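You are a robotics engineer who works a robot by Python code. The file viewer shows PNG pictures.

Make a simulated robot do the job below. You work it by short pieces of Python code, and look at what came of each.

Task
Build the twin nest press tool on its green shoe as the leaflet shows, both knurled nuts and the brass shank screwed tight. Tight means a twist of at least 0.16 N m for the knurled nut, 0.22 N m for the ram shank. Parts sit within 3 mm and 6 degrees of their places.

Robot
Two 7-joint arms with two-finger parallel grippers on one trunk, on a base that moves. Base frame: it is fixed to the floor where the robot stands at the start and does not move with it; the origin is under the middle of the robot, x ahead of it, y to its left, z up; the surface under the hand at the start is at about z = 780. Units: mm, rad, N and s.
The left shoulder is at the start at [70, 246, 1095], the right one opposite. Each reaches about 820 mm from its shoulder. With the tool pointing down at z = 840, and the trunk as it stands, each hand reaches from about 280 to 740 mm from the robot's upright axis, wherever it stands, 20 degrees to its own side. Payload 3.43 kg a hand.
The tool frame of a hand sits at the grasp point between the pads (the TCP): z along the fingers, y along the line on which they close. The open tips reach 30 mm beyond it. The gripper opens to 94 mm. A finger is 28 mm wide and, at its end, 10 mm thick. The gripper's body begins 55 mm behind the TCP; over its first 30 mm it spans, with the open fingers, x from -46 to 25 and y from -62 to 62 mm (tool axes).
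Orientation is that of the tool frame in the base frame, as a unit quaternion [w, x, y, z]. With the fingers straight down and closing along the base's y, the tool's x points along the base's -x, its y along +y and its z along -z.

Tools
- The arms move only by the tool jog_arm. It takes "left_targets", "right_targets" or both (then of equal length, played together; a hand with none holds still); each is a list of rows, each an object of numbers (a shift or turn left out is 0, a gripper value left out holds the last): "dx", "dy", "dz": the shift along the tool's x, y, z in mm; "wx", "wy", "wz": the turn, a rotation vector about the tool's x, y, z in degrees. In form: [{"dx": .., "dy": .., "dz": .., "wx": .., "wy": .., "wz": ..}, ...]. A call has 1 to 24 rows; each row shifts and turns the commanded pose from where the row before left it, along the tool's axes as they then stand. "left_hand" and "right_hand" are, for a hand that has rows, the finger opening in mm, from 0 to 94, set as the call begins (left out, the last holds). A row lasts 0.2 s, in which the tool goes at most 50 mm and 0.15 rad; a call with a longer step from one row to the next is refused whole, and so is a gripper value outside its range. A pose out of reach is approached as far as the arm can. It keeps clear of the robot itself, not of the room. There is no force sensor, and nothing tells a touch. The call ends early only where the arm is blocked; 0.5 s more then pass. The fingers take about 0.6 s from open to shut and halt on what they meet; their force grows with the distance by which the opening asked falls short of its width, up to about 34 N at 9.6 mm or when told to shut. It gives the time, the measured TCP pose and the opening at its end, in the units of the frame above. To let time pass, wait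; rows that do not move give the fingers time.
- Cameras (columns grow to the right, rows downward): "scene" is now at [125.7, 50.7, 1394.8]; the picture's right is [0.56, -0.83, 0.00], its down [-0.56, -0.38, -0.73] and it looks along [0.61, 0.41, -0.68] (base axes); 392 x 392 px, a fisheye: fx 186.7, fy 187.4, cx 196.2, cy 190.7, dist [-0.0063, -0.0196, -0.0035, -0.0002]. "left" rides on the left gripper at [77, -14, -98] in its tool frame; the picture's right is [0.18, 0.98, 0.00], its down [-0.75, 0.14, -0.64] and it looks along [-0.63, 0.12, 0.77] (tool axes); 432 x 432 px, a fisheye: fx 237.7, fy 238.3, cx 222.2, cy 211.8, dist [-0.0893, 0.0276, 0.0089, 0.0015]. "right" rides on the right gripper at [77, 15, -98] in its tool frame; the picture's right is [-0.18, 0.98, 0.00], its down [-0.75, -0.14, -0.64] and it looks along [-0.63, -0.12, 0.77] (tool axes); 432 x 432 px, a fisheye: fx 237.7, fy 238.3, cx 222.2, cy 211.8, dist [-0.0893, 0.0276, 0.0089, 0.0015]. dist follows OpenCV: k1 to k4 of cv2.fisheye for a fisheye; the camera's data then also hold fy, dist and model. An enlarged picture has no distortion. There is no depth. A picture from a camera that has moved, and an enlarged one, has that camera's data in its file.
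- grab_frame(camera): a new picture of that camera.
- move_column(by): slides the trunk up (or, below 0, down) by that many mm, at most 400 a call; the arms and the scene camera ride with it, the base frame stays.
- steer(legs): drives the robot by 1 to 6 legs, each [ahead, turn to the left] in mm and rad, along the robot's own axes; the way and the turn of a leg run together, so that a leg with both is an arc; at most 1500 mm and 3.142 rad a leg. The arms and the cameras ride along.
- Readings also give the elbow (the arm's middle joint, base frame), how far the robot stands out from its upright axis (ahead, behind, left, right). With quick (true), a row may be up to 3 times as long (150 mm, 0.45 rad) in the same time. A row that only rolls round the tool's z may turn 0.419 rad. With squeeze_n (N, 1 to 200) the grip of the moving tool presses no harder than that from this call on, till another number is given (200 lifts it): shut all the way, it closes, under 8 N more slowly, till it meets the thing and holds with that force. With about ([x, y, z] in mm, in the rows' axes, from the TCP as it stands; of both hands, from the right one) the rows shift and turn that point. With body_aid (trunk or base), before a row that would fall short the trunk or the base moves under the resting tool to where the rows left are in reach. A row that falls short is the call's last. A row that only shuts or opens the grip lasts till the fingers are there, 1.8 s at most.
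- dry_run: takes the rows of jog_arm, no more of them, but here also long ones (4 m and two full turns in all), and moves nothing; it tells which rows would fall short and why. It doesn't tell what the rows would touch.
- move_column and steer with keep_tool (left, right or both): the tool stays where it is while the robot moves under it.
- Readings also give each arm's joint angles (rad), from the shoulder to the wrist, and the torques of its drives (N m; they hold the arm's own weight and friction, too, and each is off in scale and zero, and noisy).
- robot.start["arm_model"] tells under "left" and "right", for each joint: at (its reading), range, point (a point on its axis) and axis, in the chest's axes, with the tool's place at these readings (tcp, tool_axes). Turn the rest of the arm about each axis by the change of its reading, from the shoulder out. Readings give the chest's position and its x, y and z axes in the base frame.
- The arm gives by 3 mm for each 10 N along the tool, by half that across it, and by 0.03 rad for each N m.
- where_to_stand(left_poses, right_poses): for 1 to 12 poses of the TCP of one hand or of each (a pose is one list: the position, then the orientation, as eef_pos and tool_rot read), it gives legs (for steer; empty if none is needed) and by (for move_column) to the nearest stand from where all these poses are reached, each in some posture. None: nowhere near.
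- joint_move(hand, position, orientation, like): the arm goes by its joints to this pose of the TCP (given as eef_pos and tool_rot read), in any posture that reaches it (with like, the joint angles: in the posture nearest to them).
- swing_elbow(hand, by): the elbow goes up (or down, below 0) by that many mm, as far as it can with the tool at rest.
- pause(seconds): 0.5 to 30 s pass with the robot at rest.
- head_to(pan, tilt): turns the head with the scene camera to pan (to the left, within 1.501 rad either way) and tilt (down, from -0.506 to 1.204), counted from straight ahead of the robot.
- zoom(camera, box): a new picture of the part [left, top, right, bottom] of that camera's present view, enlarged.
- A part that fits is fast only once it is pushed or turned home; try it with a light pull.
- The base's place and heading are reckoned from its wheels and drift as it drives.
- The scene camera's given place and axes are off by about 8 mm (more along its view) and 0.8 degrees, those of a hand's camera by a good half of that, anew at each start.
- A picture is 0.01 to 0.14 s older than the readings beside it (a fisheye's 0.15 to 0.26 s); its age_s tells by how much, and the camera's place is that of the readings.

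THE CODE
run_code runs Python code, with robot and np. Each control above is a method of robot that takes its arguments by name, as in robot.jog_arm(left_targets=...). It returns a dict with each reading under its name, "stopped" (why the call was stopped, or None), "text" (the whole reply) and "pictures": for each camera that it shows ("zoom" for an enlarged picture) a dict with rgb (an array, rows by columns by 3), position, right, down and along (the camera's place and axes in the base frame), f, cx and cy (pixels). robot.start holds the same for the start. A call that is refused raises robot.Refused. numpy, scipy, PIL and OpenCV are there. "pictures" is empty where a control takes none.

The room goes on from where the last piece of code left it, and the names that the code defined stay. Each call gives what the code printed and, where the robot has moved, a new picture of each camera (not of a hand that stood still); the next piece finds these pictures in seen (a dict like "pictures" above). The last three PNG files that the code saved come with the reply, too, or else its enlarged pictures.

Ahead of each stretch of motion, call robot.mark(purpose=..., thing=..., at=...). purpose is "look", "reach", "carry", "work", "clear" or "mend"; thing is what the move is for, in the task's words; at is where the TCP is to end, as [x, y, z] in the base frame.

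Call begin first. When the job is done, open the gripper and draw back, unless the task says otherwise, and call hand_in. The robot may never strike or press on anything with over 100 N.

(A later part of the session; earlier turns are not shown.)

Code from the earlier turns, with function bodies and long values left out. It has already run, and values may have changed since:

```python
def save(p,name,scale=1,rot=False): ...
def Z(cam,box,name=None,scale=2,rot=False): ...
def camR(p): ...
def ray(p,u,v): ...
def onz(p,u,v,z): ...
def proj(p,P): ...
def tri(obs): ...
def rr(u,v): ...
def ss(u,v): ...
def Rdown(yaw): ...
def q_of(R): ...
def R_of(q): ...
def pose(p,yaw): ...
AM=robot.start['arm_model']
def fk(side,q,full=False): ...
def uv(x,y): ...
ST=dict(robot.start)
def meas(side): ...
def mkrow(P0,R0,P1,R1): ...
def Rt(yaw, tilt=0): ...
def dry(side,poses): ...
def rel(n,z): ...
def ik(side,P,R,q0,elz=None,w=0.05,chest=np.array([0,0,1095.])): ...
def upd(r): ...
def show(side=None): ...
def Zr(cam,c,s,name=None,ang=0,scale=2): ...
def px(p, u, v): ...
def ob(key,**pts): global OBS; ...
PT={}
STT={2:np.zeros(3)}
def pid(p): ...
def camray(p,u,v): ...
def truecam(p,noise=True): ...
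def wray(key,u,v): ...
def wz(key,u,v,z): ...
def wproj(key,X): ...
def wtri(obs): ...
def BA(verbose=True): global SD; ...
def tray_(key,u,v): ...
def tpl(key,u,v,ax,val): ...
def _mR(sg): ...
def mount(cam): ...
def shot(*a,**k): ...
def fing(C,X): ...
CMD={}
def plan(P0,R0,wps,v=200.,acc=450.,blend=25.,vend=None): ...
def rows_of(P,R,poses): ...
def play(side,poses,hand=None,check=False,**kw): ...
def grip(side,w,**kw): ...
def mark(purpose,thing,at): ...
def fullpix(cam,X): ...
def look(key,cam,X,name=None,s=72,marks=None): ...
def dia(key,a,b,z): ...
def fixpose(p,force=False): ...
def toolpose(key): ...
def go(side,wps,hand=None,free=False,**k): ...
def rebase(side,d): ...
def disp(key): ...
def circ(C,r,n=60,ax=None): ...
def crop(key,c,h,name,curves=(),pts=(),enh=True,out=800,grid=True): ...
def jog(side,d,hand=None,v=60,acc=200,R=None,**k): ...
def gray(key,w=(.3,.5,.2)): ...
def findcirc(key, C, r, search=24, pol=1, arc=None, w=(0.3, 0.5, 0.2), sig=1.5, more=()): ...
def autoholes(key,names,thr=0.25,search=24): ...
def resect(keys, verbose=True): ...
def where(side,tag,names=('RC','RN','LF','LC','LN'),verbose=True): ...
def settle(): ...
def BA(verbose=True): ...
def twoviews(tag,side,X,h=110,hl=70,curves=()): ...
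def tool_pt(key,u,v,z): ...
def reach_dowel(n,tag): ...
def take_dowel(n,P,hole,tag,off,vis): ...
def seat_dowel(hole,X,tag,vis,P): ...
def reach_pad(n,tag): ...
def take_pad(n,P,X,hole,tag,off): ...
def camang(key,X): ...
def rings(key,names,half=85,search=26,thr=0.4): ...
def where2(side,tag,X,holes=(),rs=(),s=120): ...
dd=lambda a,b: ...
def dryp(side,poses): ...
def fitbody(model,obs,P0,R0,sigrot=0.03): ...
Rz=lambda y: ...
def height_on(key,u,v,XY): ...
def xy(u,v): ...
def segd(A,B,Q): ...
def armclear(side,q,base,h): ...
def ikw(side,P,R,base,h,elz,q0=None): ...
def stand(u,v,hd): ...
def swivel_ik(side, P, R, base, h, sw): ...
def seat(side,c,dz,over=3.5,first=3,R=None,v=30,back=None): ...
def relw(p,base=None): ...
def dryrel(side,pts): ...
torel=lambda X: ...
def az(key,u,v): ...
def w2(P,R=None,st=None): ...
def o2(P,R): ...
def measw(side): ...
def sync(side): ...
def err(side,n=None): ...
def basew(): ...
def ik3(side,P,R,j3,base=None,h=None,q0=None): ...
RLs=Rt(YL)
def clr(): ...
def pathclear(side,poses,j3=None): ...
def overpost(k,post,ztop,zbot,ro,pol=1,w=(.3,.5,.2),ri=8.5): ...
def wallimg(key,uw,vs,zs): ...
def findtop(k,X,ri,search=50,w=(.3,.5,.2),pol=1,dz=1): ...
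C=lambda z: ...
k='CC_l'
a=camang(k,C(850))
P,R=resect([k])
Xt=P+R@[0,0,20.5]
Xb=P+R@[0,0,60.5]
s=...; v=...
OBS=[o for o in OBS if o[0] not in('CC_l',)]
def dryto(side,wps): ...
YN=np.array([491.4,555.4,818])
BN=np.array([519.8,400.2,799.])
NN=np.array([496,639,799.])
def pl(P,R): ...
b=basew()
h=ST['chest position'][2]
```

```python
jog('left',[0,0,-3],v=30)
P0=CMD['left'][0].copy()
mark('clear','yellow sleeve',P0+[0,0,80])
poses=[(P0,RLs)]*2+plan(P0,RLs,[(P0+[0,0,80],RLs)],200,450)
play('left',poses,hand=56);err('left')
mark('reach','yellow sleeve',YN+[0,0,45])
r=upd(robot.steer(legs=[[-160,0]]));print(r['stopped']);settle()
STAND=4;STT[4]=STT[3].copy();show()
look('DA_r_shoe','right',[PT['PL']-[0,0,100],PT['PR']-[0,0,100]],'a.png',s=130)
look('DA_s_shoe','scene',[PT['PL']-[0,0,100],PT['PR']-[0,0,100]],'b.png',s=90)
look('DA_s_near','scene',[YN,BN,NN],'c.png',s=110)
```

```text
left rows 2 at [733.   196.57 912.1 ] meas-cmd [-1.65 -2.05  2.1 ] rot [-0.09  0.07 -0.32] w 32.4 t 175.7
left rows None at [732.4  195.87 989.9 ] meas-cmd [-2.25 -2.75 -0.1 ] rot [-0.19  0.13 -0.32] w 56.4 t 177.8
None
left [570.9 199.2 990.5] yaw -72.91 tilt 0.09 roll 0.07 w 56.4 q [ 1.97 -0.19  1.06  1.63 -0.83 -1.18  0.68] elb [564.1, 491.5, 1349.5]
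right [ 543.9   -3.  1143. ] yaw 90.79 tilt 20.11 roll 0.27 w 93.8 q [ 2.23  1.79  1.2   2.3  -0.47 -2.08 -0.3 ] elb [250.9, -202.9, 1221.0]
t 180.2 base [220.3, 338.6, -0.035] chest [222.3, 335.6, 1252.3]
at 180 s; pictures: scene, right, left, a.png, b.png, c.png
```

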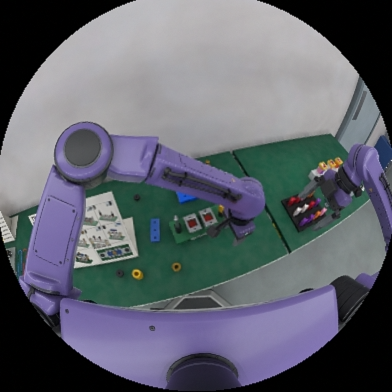

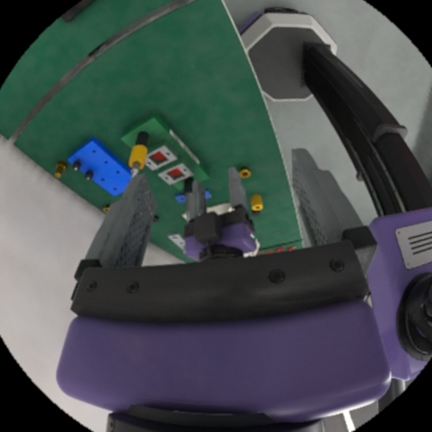

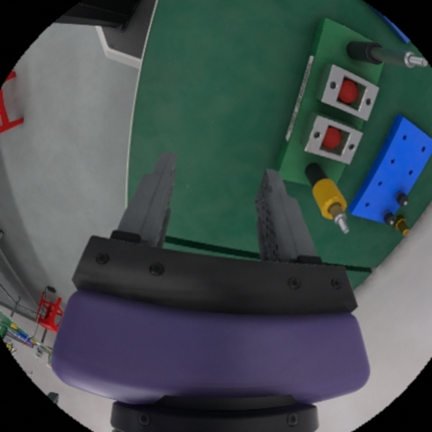

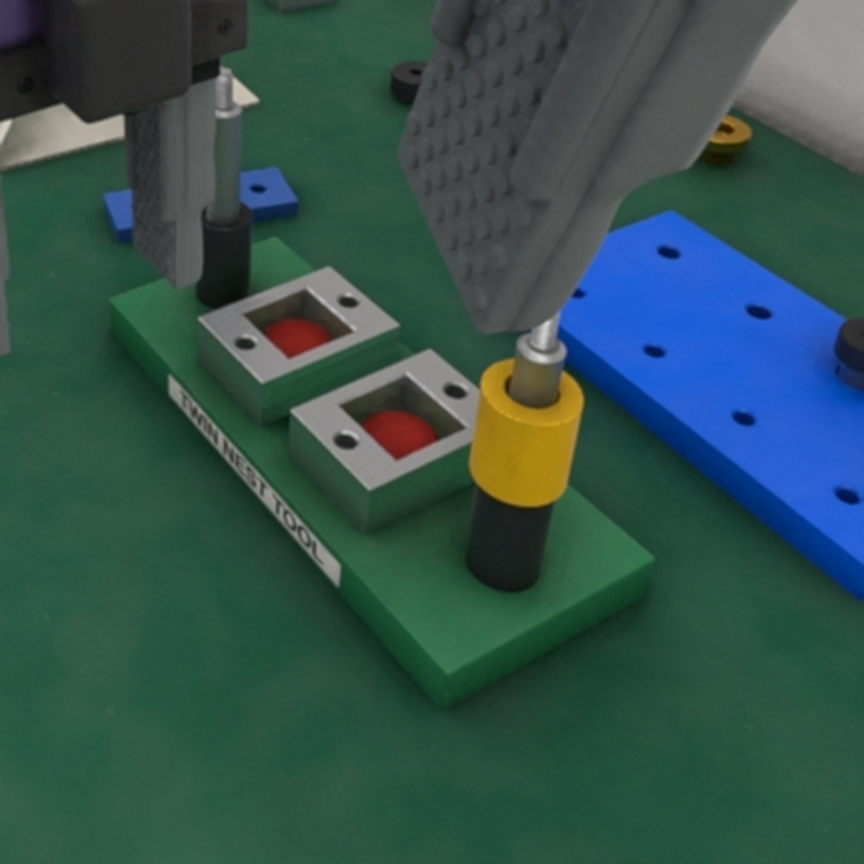

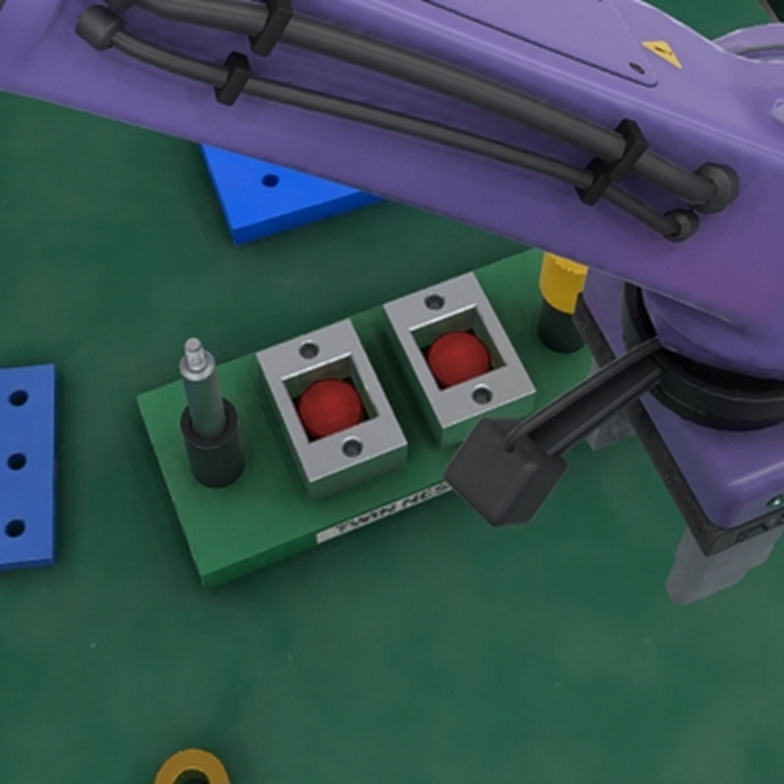

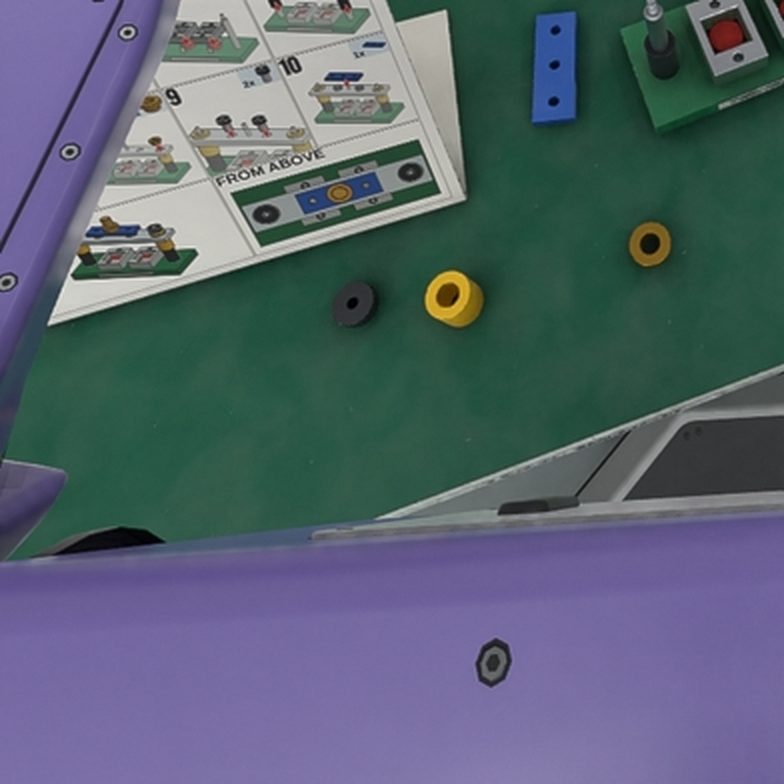

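```python
look('DA_l_shoe','left',[PT['PL']-[0,0,80],PT['PR']-[0,0,80]],'a.png',s=170)
look('DA_r_near','right',[YN,BN],'b.png',s=72)
for k in ['DA_r_shoe','DA_s_shoe','DA_l_shoe']:
    print(k,{n:np.round(wproj(k,PT[n])).tolist() for n in ['Lh1','Lh2','Rh1','Rh2','sNL','sNR','sFR','sFL','PL','PR','T1','T2','st1','st2','st3']})
```

```text
DA_r_shoe {'Lh1': [245.0, 342.0], 'Lh2': [348.0, 301.0], 'Rh1': [345.0, 440.0], 'Rh2': [455.0, 391.0], 'sNL': [109.0, 299.0], 'sNR': [446.0, 674.0], 'sFR': [654.0, 559.0], 'sFL': [275.0, 236.0], 'PL': [225.0, 72.0], 'PR': [548.0, 303.0], 'T1': [575.0, 292.0], 'T2': [653.0, 350.0], 'st1': [140.0, 206.0], 'st2': [199.0, 197.0], 'st3': [258.0, 188.0]}
DA_s_shoe {'Lh1': [350.0, 448.0], 'Lh2': [307.0, 351.0], 'Rh1': [480.0, 396.0], 'Rh2': [433.0, 303.0], 'sNL': [200.0, 576.0], 'sNR': [651.0, 395.0], 'sFR': [561.0, 239.0], 'sFL': [135.0, 397.0], 'PL': [191.0, 345.0], 'PR': [588.0, 200.0], 'T1': [268.0, 181.0], 'T2': [349.0, 157.0], 'st1': [14.0, 528.0], 'st2': [15.0, 461.0], 'st3': [17.0, 398.0]}
DA_l_shoe {'Lh1': [626.0, 268.0], 'Lh2': [531.0, 245.0], 'Rh1': [687.0, 138.0], 'Rh2': [607.0, 122.0], 'sNL': [588.0, 521.0], 'sNR': [775.0, 49.0], 'sFR': [661.0, 29.0], 'sFL': [391.0, 458.0], 'PL': [201.0, 483.0], 'PR': [628.0, -47.0], 'T1': [423.0, 173.0], 'T2': [483.0, 105.0], 'st1': [312.0, 798.0], 'st2': [267.0, 713.0], 'st3': [228.0, 637.0]}
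at 180 s; pictures: a.png, b.png
```

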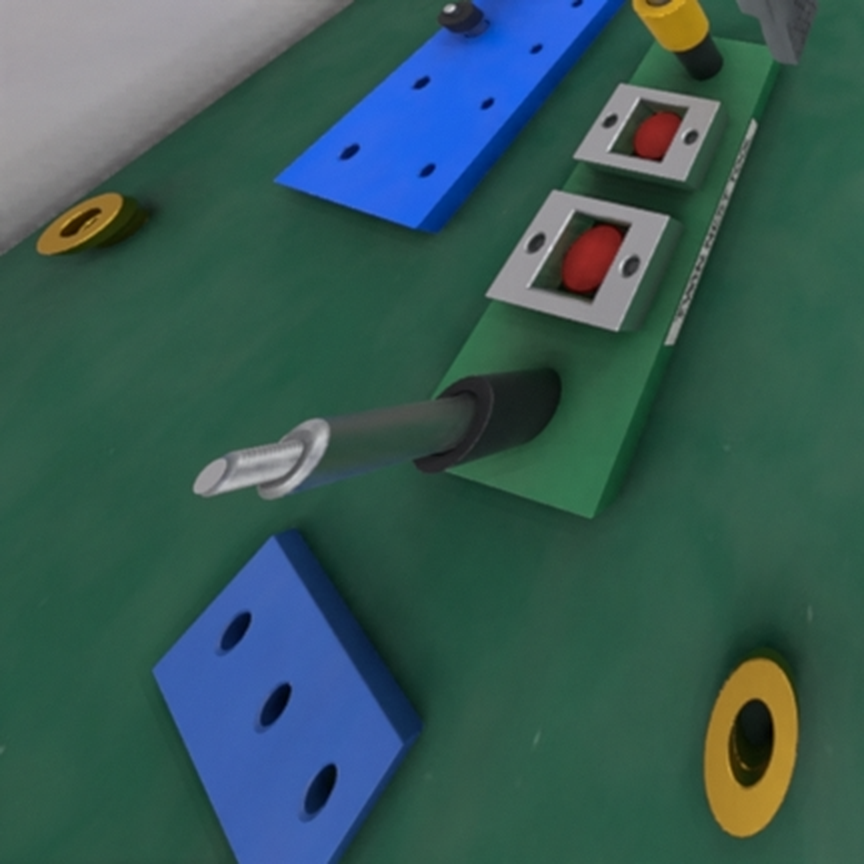

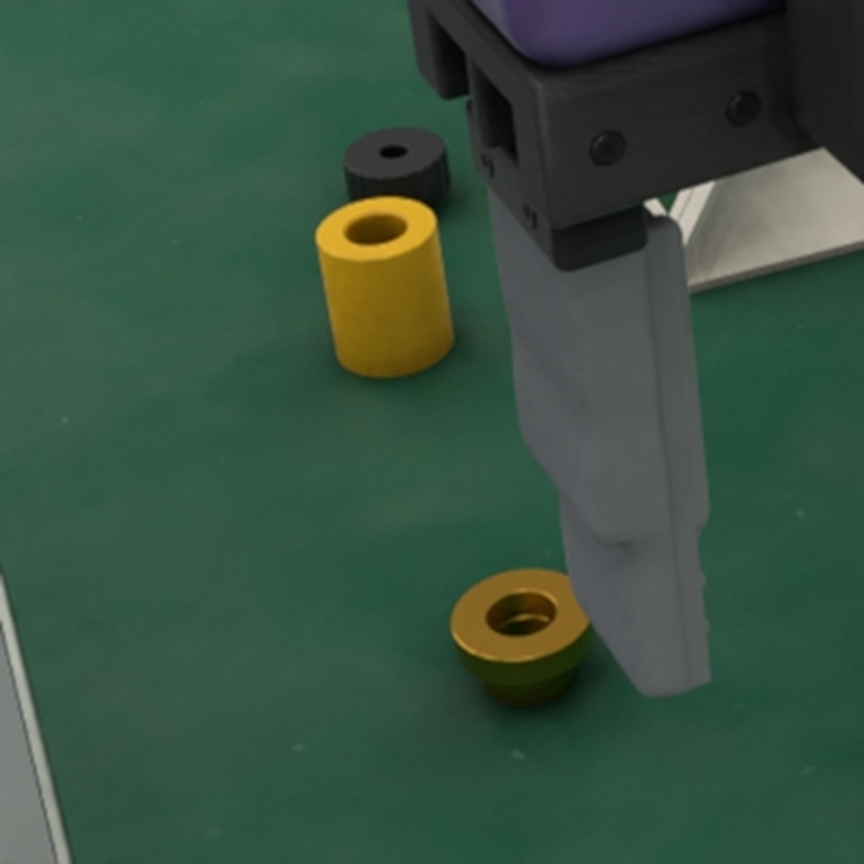

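```python
ob('DA_r_shoe',Lh1=(245,343),Lh2=(348,301),Rh1=(346,440),Rh2=(455,391),sNL=(109,299),sNR=(446,675),sFR=(654,559),sFL=(275,236),T2=(654,351),T3=(743,418),T4=(847,495),st3=(258,188),PL=(225,72))
ob('DA_s_shoe',Lh1=(352,447),Lh2=(309,350),Rh1=(482,395),Rh2=(434.5,302),sNL=(202,575),sFL=(137,396),PL=(193,344),T1=(270,180),st1=(15.5,528),st2=(16.5,461),st3=(18.5,398))
ob('DA_l_shoe',Lh1=(631,266),Lh2=(536,243),Rh1=(691,137),Rh2=(611,121),sNL=(593,518),PL=(210,477),T1=(427,171),T2=(487,103),st1=(320,790),st2=(275,705),st3=(235,631),bN=(751,743),bF=(80,223))
ob('DA_r_near',bN=(521,613),yN=(376,229),nutN=(393,151))
ob('DA_s_near',bN=(650,244),yN=(448,295),nutN=(353,303),st1=(553,101),st2=(554,64.5),st3=(555.5,30))
PT['bN']=BN.copy();PT['yN']=YN.copy();PT['nutN']=NN.copy()
BA();print(STT)
for n in ['bN','yN','nutN','bF','nutF','PL','PR','st2']: print(n,PT[n],SD[n])
```

```text
left [ 1.99 -0.06 -7.21] [ 0.21  0.25 -0.22] sd [0.23 0.32 0.56] [0.05 0.04 0.06]
right [ 1.96 -0.95 -2.42] [ 0.15 -0.02 -0.2 ] sd [0.2  0.29 0.47] [0.05 0.04 0.04]
scene [-3.93  2.93 16.59] [-0.13 -0.35  0.28] sd [1.01 1.08 0.94] [0.1  0.09 0.07]
rms mm 0.30 worst [('BA_s_plate', 'yF', 1.1), ('AM_s', 'Rc1', 1.03), ('BA_l_shoe', 'Rc4', 0.98), ('BA_r_shoe', 'sFR', 0.97), ('BA_r_shoe', 'sFL', 0.95)] chi2 295 n 1084
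{2: array([-0., -0., -0.]), 1: array([-0.87, -2.37, -0.  ]), 3: array([0.21, 2.03, 0.01]), 4: array([1.19, 2.83, 0.01])}
bN [520.51 400.11 798.93] [0.45 0.7  1.21]
yN [491.85 554.89 818.63] [0.75 1.36 1.41]
nutN [496.16 636.01 798.23] [0.84 1.62 1.6 ]
bF [1002.38  469.51  800.41] [0.78 0.45 0.97]
nutF [862.63 583.11 798.69] [0.41 0.4  0.66]
PL [673.88 383.47 929.99] [0.25 0.25 0.44]
PR [733.42 197.1  929.96] [0.28 0.24 0.44]
st2 [689.36 487.88 789.1 ] [0.34 0.35 0.5 ]
at 180 s; pictures: none, as the robot has not moved
```

```python
sync('left');sync('right');print(CMD['left'][0])
YN=PT['yN'].copy();H=np.r_[YN[:2],861.]
wps=[(np.array([560,420,940.]),RLs,80),(H+[8,-22,22],RLs,25),(H,RLs)]
poses=plan(*CMD['left'],wps,260,450)
print(len(poses),pathclear('left',poses[::2]),dryp('left',poses+[(H-[0,0,25],RLs)]))
```

```text
[572.71 201.06 990.5 ]
11 {'fore': 154, 'wrist': 78, 'cam': 138} every row is in reach
at 180 s; pictures: scene
```

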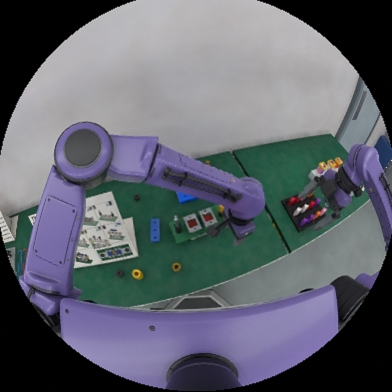

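```python
mark('reach','yellow sleeve',YN+[0,0,20])
play('left',poses);settle();err('left');clr()
look('DB_l','left',YN,'a.png',s=110)
e,Xn=findtop('DB_l',YN,8.5)
```

```text
left rows None at [494.14 554.78 860.2 ] meas-cmd [ 2.29 -0.11 -0.8 ] rot [-0.19  0.13 -0.28] w 56.4 t 183.4
q [ 1.99  0.7   0.27  2.42 -2.04 -0.8   0.8 ] {'fore': 156, 'wrist': 80, 'cam': 140, 'elbow': array([ 522.,  755., 1320.])} [533.0, 751.3, 1319.4]
found [-22.   -12.25] 0.51 in tool [ 0.11  0.35 41.92] at [494.36 554.72 818.63]
at 183 s; pictures: scene, left, a.png
```

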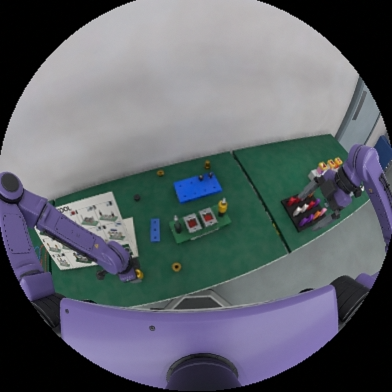

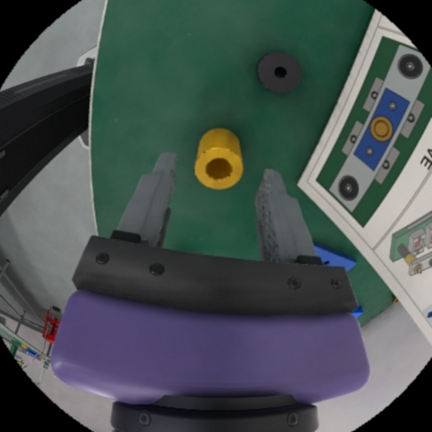

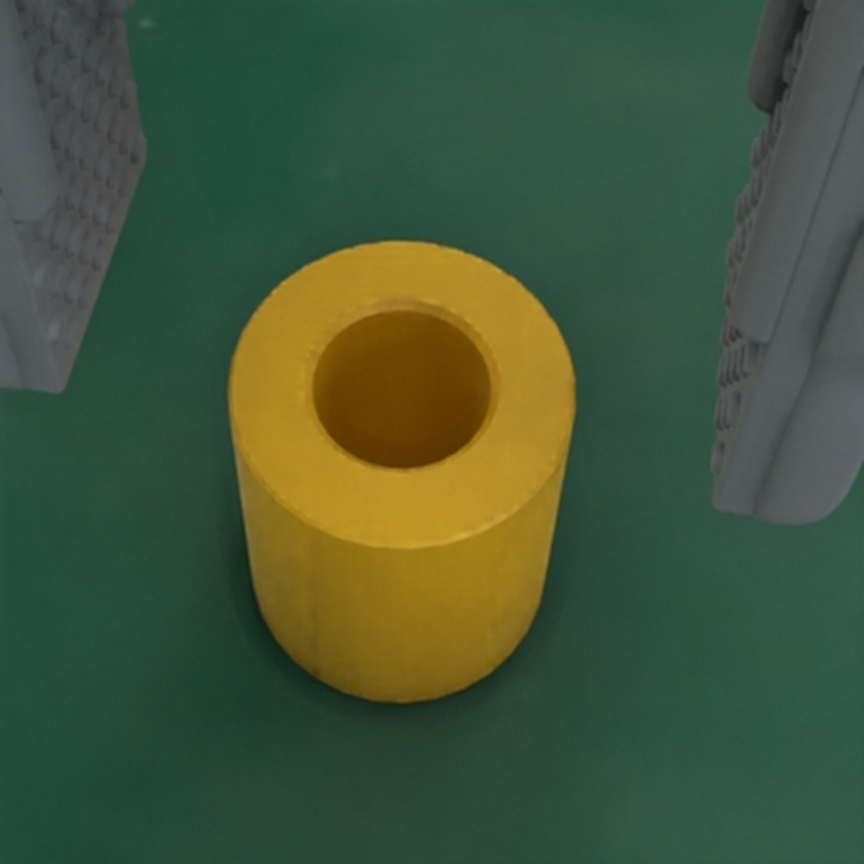

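```python
look('DB_l_nut','left',PT['nutN'],'a.png',s=72)
shot('DB_l_leaf','left',(375,140),114,'b.png')
shot('DB_l_leaf2','left',(385,250),94,'c.png')
```

```text
at 183 s; pictures: a.png, b.png, c.png
```

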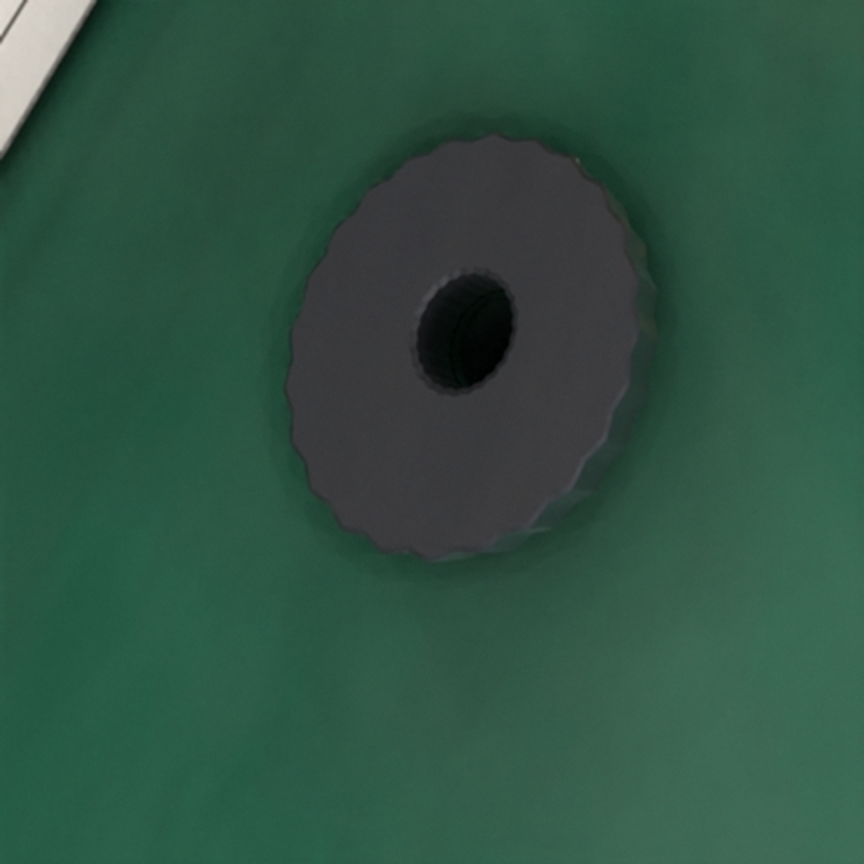

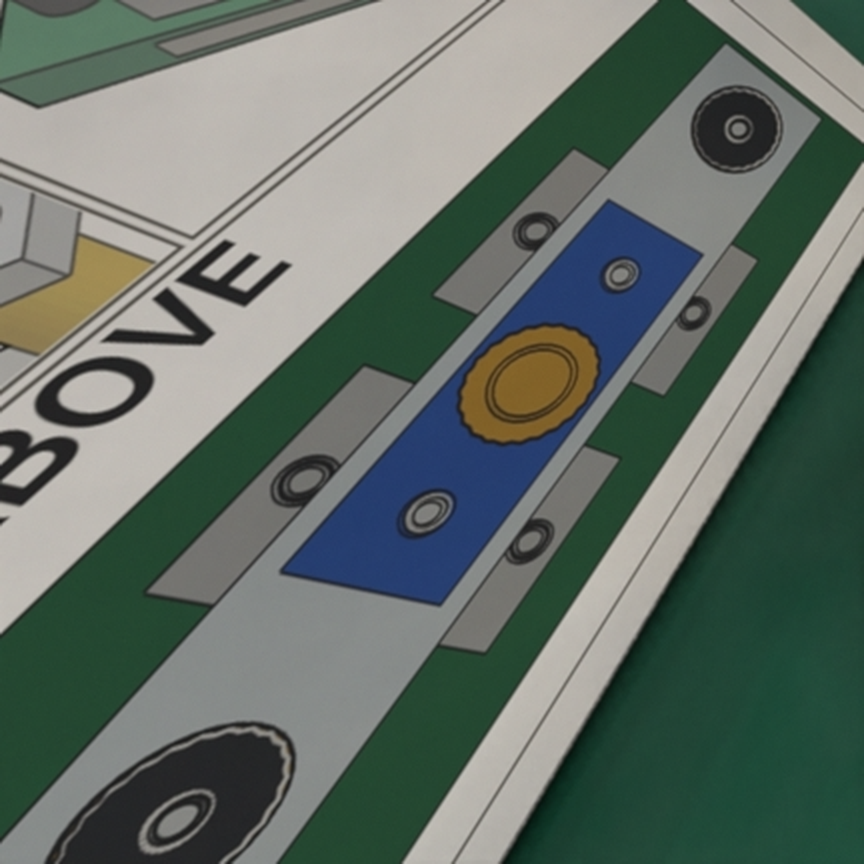

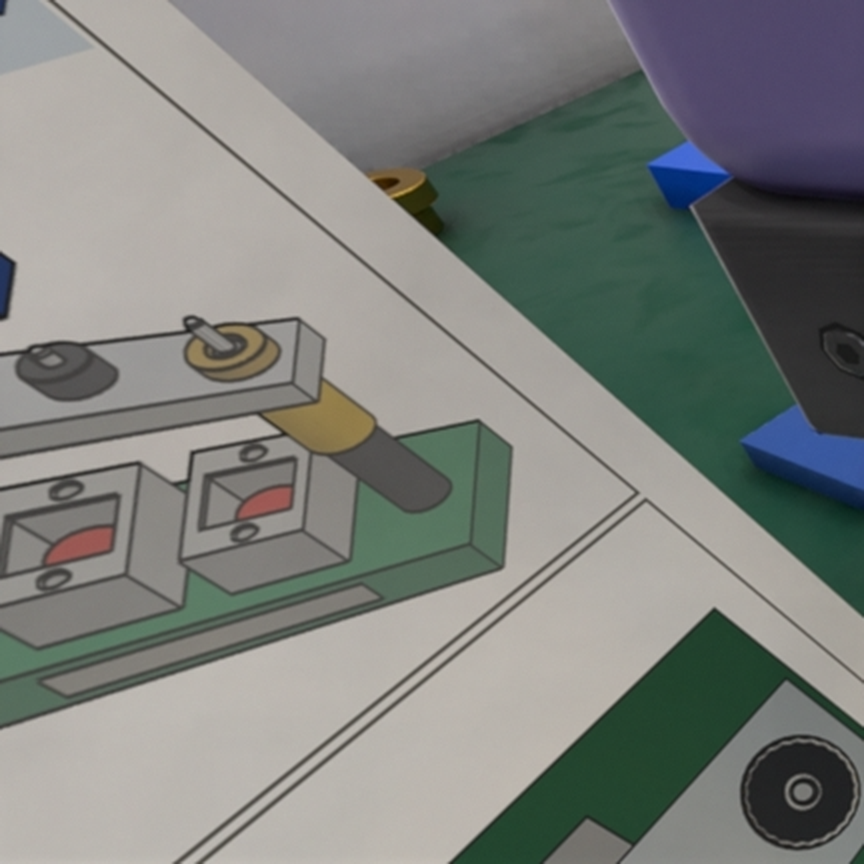

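```python
ob('DB_l_nut',nutN=(465,331));ob('DB_l',yN=tuple(wproj('DB_l',Xn)))
d=RLs@np.array([e[0],e[1],22.5])
jog('left',d,v=80);grip('left',0)
P0=CMD['left'][0].copy();H=np.r_[PT['PL'][:2],998.]-[1.5,0,0]
wps=[(P0+[0,-2,35],RLs,20),(np.array([590,440,985.]),RLs,60),(H+[-25,17,10],RLs,20),(H,RLs)]
poses=plan(*CMD['left'],wps,260,450)
print(len(poses),pathclear('left',poses[::2]),dryp('left',poses+[(H-[0,0,88],RLs)]))
for p,_ in poses: print(p, round(np.linalg.norm(p[:2]-PT['PL'][:2])))
```

```text
left rows 4 at [492.43 556.47 838.5 ] meas-cmd [ 0.28  1.36 -0.  ] rot [-0.19  0.13 -0.38] w 56.4 t 184.5
left rows None at [492.53 556.47 838.5 ] meas-cmd [ 0.38  1.36 -0.  ] rot [-0.16 -0.03  0.04] w 32.2 t 185.3
10 {'fore': 146, 'wrist': 71, 'cam': 125} every row is in reach
[492.15 554.68 845.9 ] 250
[493.71 551.72 867.76] 247
[510.1  532.35 893.96] 221
[534.73 503.88 922.02] 184
[559.49 475.27 950.23] 147
[586.41 446.89 976.58] 108
[619.05 419.98 996.65] 66
[ 648.65  399.63 1004.84] 30
[ 666.56  387.42 1000.33] 8
[672.38 383.47 998.  ] 2
at 185 s; pictures: scene, left
```

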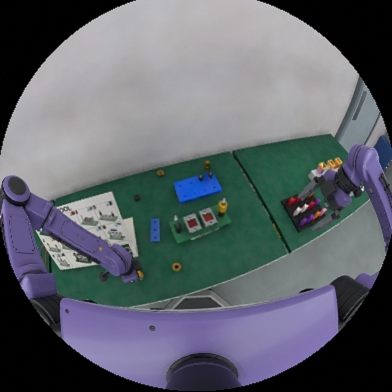

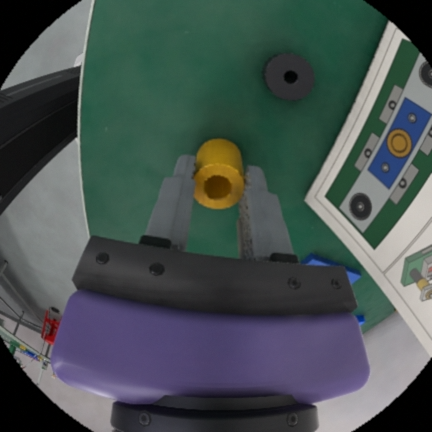

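```python
mark('carry','yellow sleeve',np.r_[PT['PL'][:2],911])
play('left',poses);settle();err('left');clr()
look('DC_l','left',np.r_[PT['PL'][:2],950],None,s=110)
P,R,Xt,Xb=overpost('DC_l','PL',19.7,59.7,17,pol=-1,w=(.6,.4,0))
look('DC_s','scene',np.r_[PT['PL'][:2],935],'b.png',s=66)
```

```text
left rows None at [673.42 385.13 996.5 ] meas-cmd [ 1.04  1.66 -1.5 ] rot [-0.16 -0.03  0.04] w 32.2 t 188.3
q [ 2.1   0.29  0.81  1.85 -0.85 -1.07  0.27] {'fore': 198, 'wrist': 146, 'cam': 121, 'elbow': array([ 554.,  638., 1380.])} [559.7, 632.8, 1380.0]
post [-15.5  -6. ] 0.3151978832159865
resect left [673.53 385.17 996.76] n 0 chi2 0.0 true-cmd [ 1.14  1.71 -1.24]
top [-0.25 -5.25] 0.44 [-0.54  0.12 19.7 ]
bottom [-1.5 -3.5] 0.49 [-0.37  0.23 59.7 ]
post-bottom [ 0.   -1.33 -7.07] post-top [  0.07  -1.2  -47.07]
at 188 s; pictures: scene, left, a.png, b.png
```

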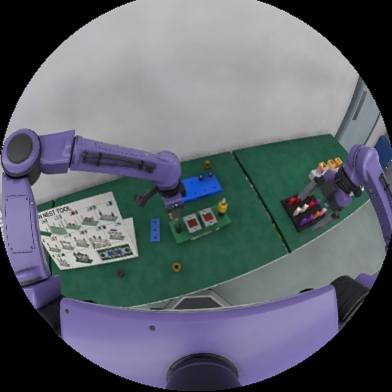

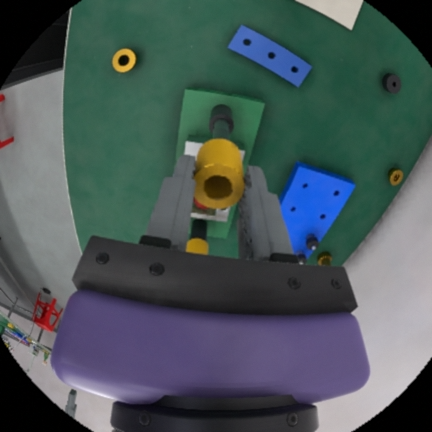

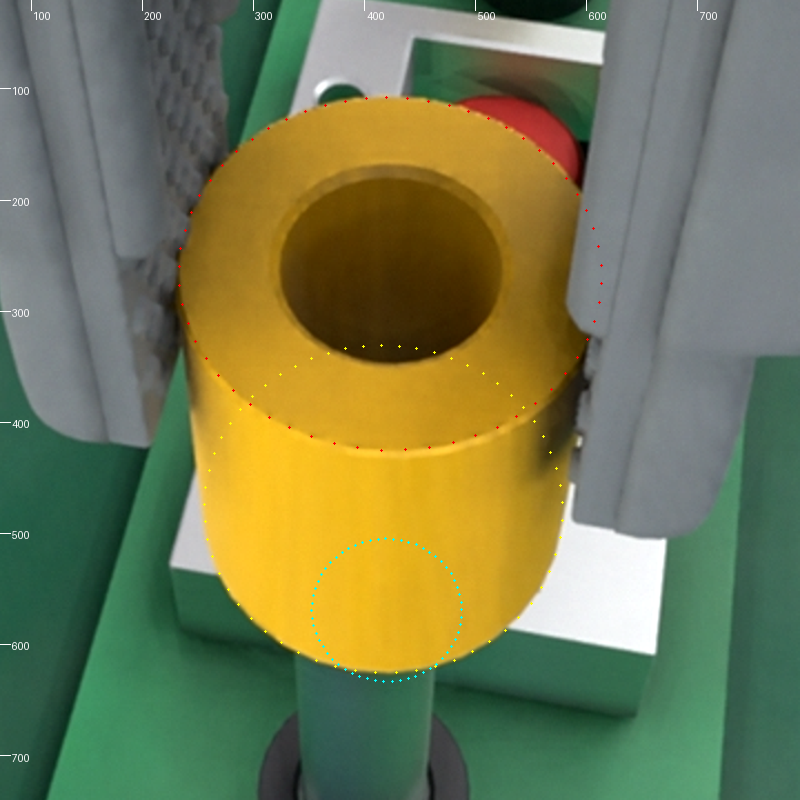

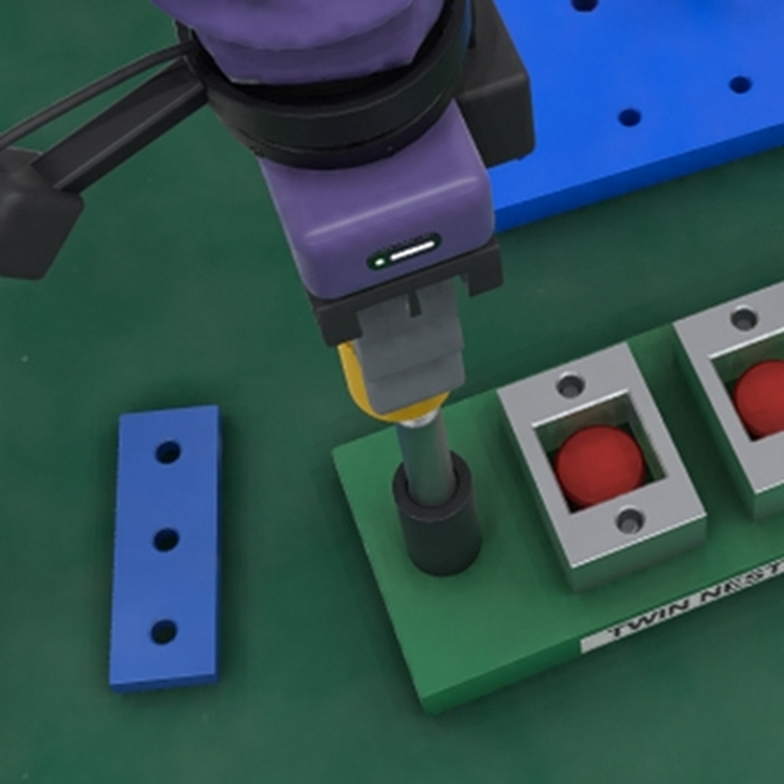

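```python
look('DC_l2','left',[PT['sFL'],PT['sNL'],PT['st1'],PT['st3']],'b.png',s=150)
k='DC_l2';print({n:np.round(wproj(k,PT[n]),1).tolist() for n in ['sNL','sFL','st1','st2','st3','Lc1','Lc4']})
CL=lambda z:np.r_[PT['PL'][:2],z]
crop('DC_l',(432,650),210,'a.png',[circ(CL(z),8) for z in [909.7,890,870]]+[circ(CL(850.5),14.7)])
```

```text
{'sNL': [689.5, 224.7], 'sFL': [425.9, 168.7], 'st1': [472.1, 457.0], 'st2': [383.1, 392.0], 'st3': [301.8, 332.1], 'Lc1': [674.7, 32.3], 'Lc4': [494.8, -0.5]}
at 188 s; pictures: b.png, a.png
```

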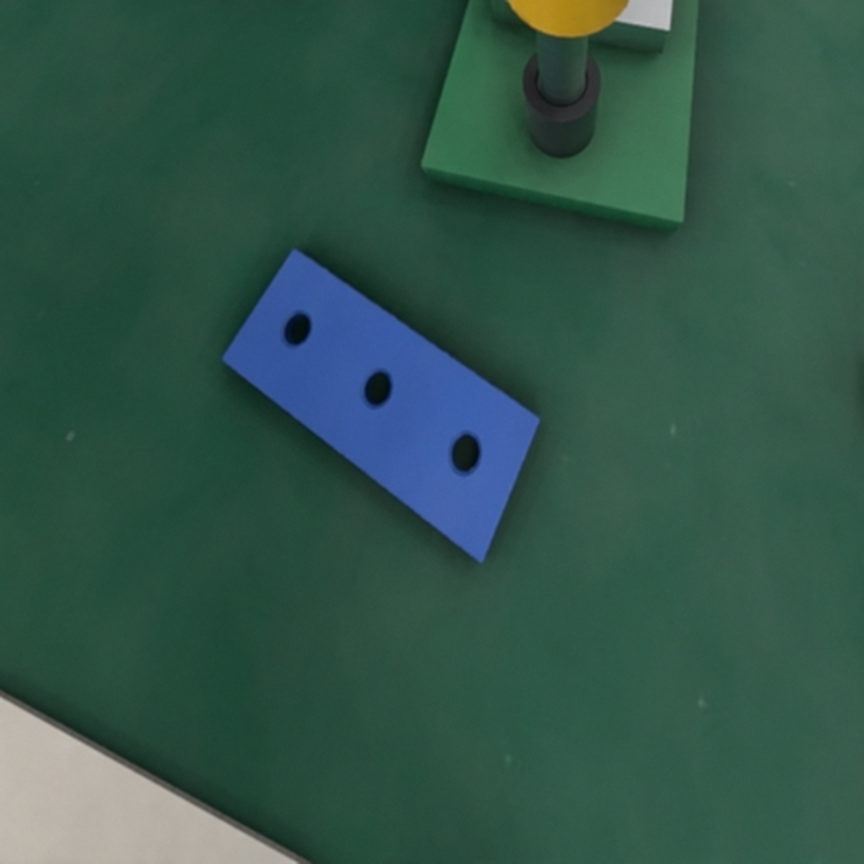

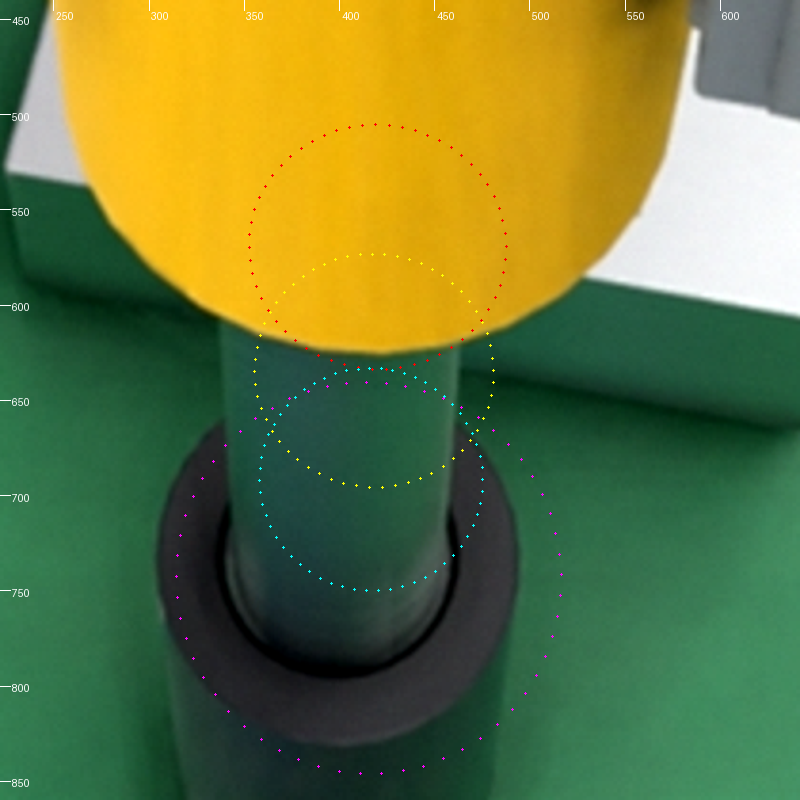

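```python
ob('DC_l2',sNL=(683,222),sFL=(421,166),st1=(466,454),st2=(378,389),st3=(297.5,329))
PT['PLk']=CL(850.7);ob('DC_l',PLk=(399.5,734.5))
P,R,Xt,Xb=overpost('DC_l','PL',19.7,59.7,17,pol=-1,w=(.6,.4,0))
```

```text
post [-13.    -3.75] 0.3474541849388354
resect left [671.56 384.9  997.2 ] n 6 chi2 12.4 true-cmd [-0.82  1.44 -0.8 ]
top [-0.5  -5.25] 0.44 [-0.53  0.14 19.7 ]
bottom [-1.5 -3.5] 0.48 [-0.37  0.23 59.7 ]
post-bottom [ 2.07 -1.07 -7.51] post-top [  2.05  -0.94 -47.51]
at 188 s; pictures: a.png
```

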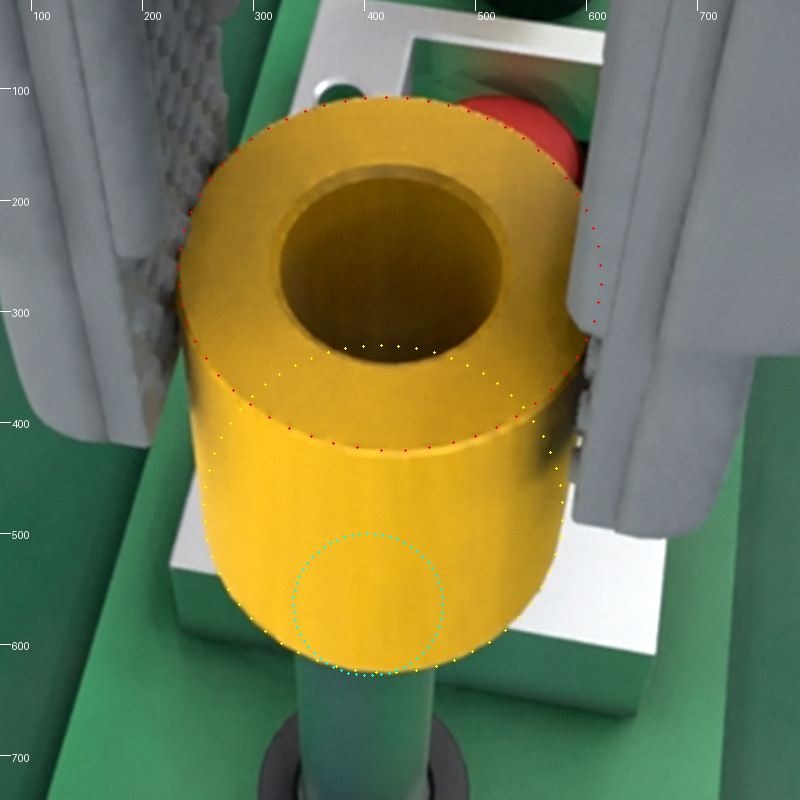

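```python
P0=CMD['left'][0].copy()
poses=plan(P0,RLs,[(P0+[2.2,-1.1,-5],RLs,2),(P0+[2.2,-1.1,-88.0],RLs)],70,150)
play('left',poses+[poses[-1]]);err('left',len(poses))
look('DD_l','left',CL(880),'a.png',s=110)
look('DD_s','scene',CL(880),'b.png',s=66)
```

```text
left rows 9 at [676.14 383.05 909.8 ] meas-cmd [ 1.56  0.68 -0.2 ] rot [-0.16 -0.03  0.04] w 32.0 t 190.4
at 190 s; pictures: scene, left, a.png, b.png
```

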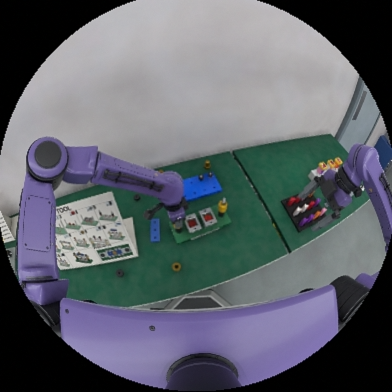

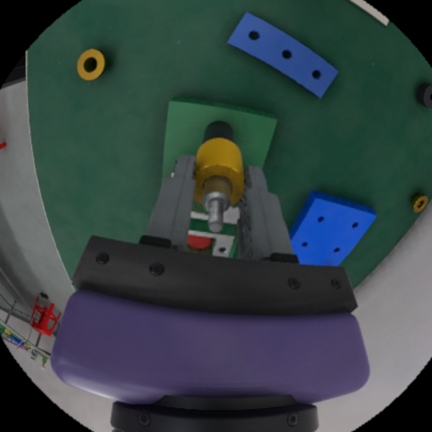

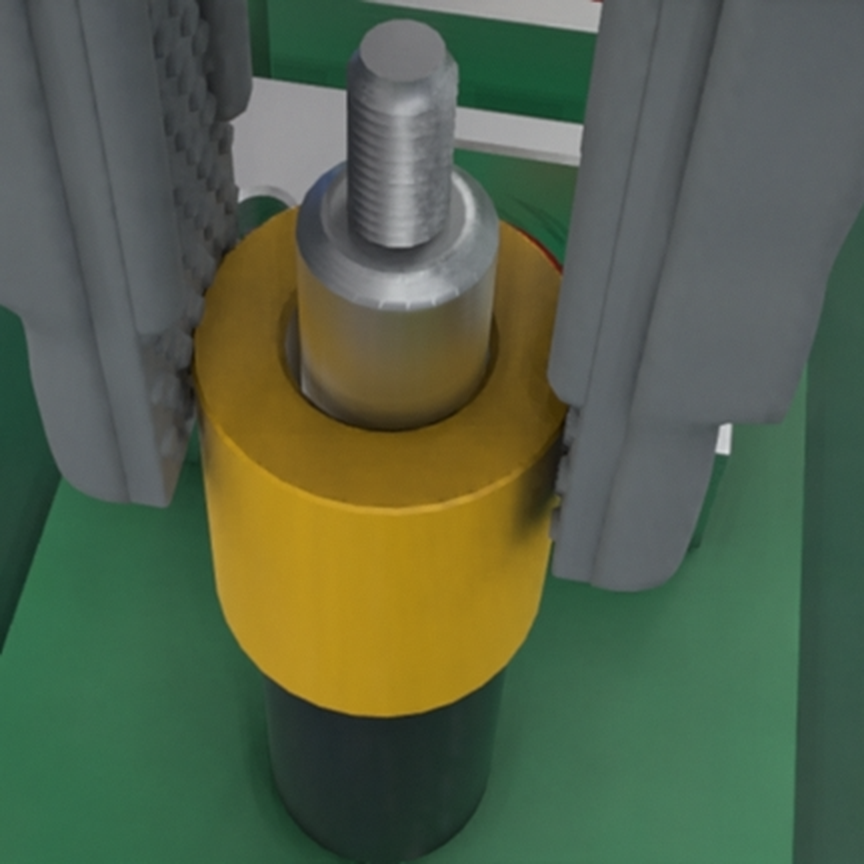

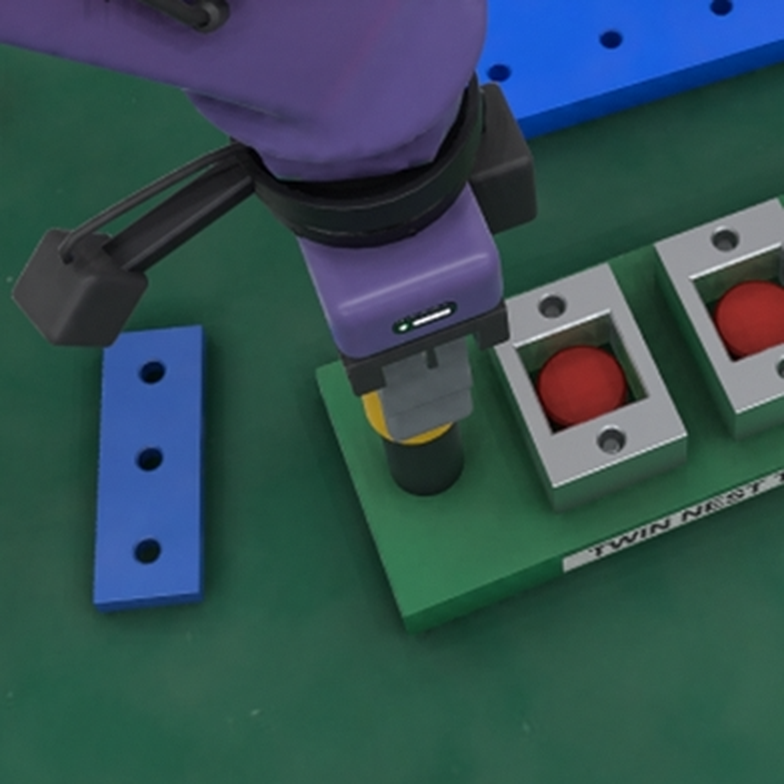

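```python
def pad(ps,side,n,front=0):
    ps=[CMD[side]]*front+list(ps);return ps+[ps[-1]]*(n-len(ps))
def play2(pl_,pr_,hl=None,hr=None,fl=0,fr=0,dry=False,**kw):
    n=max(len(pl_)+fl,len(pr_)+fr);pl_=pad(pl_,'left',n,fl);pr_=pad(pr_,'right',n,fr)
    if dry: return robot.dry_run(left_targets=rows_of(*CMD['left'],pl_[:24]),right_targets=rows_of(*CMD['right'],pr_[:24]))['text'],n
    for i in range(0,n,24):
        a=dict(left_targets=rows_of(*CMD['left'],pl_[i:i+24]),right_targets=rows_of(*CMD['right'],pr_[i:i+24]))
        if hl is not None: a['left_hand']=float(hl)
        if hr is not None: a['right_hand']=float(hr)
        r=upd(robot.jog_arm(**a,**kw));CMD['left']=pl_[i:i+24][-1];CMD['right']=pr_[i:i+24][-1]
        if r.get('stopped'): print(r['text']);raise RuntimeError('stopped')
    err('left',n);err('right',n);return r
BN=PT['bN'].copy();RRs=Rt(107.8)
P0=CMD['left'][0].copy()
pL=plan(P0,RLs,[(P0+[0,0,75],RLs,15),(np.array([720,430,1010.]),RLs)],200,450)
for yr in [107.8,90,70]:
    H=np.r_[BN[:2],845.]
    pR=plan(*CMD['right'],[(np.array([540,250,960.]),Rt(yr),100),(H+[0,-25,25],Rt(yr),25),(H,Rt(yr))],260,450)
    print(yr,play2(pL,pR+[(H-[0,0,24],Rt(yr))],fl=2,fr=2,dry=True))
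```

```text
107.8 ('every row is in reach', 16)
90 ('every row is in reach', 16)
70 ('every row is in reach', 16)
at 190 s; pictures: scene
```

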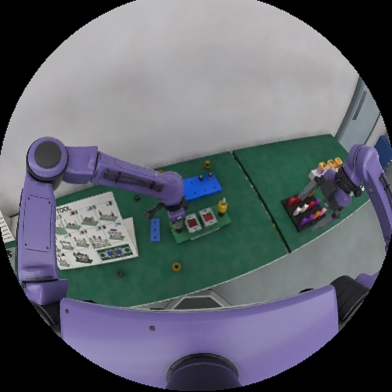

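```python
RR=Rt(90);H=np.r_[BN[:2],843.]
pR=plan(*CMD['right'],[(np.array([540,250,960.]),RR,100),(H+[0,-25,25],RR,25),(H,RR)],260,450)
mark('reach','brass bush',np.r_[BN[:2],822])
play2(pL,pR,hl=76,hr=54,fl=2,fr=1);settle();err('right')
look('DE_r','right',BN,'a.png',s=110)
look('DE_r2','right',[PT['sNL'],PT['PL']-[0,0,40]],'b.png',s=110)
look('DE_s','scene',BN,'c.png',s=80)
e,Xn=findtop('DE_r',BN,8.3,w=(.6,.4,0))
```

```text
Traceback (most recent call last):
  File "code129", line 5, in <module>
    play2(pL,pR,hl=76,hr=54,fl=2,fr=1);settle();err('right')
    ~~~~~^^^^^^^^^^^^^^^^^^^^^^^^^^^^^
  File "code128", line 12, in play2
    r=upd(robot.jog_arm(**a,**kw));CMD['left']=pl_[i:i+24][-1];CMD['right']=pr_[i:i+24][-1]
          ~~~~~~~~~~~~~^^^^^^^^^^
Refused: row 5 steps farther than a row can; nothing moved
at 190 s; pictures: scene
```

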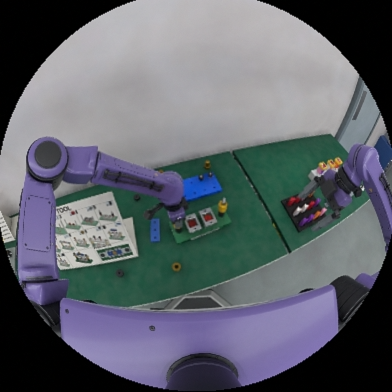

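```python
pR=plan(*CMD['right'],[(np.array([540,250,960.]),RR,100),(H+[0,-25,25],RR,25),(H,RR)],240,450)
play2(pL,pR,hl=76,hr=54,fl=2,fr=1);settle();err('right')
look('DE_r','right',BN,'a.png',s=110)
look('DE_r2','right',[PT['sNL'],PT['PL']-[0,0,40]],'b.png',s=110)
look('DE_s','scene',BN,'c.png',s=80)
e,Xn=findtop('DE_r',BN,8.3,w=(.6,.4,0))
```

```text
left rows 15 at [ 719.69  430.07 1009.4 ] meas-cmd [-0.31  0.07 -0.6 ] rot [-0.16 -0.03  0.04] w 75.6 t 194.4
right rows 15 at [522.31 399.19 845.5 ] meas-cmd [ 1.8  -0.92  2.5 ] rot [-0.16  0.16  0.27] w 54.0 t 194.4
right rows None at [522.41 399.29 845.4 ] meas-cmd [ 1.9  -0.82  2.4 ] rot [ 0.    0.   -0.05] w 54.0 t 194.9
found [ 22.75 -13.  ] 0.81 in tool [-1.75 -1.07 46.38] at [522.95 401.11 798.93]
at 195 s; pictures: scene, right, left, a.png, b.png, c.png
```

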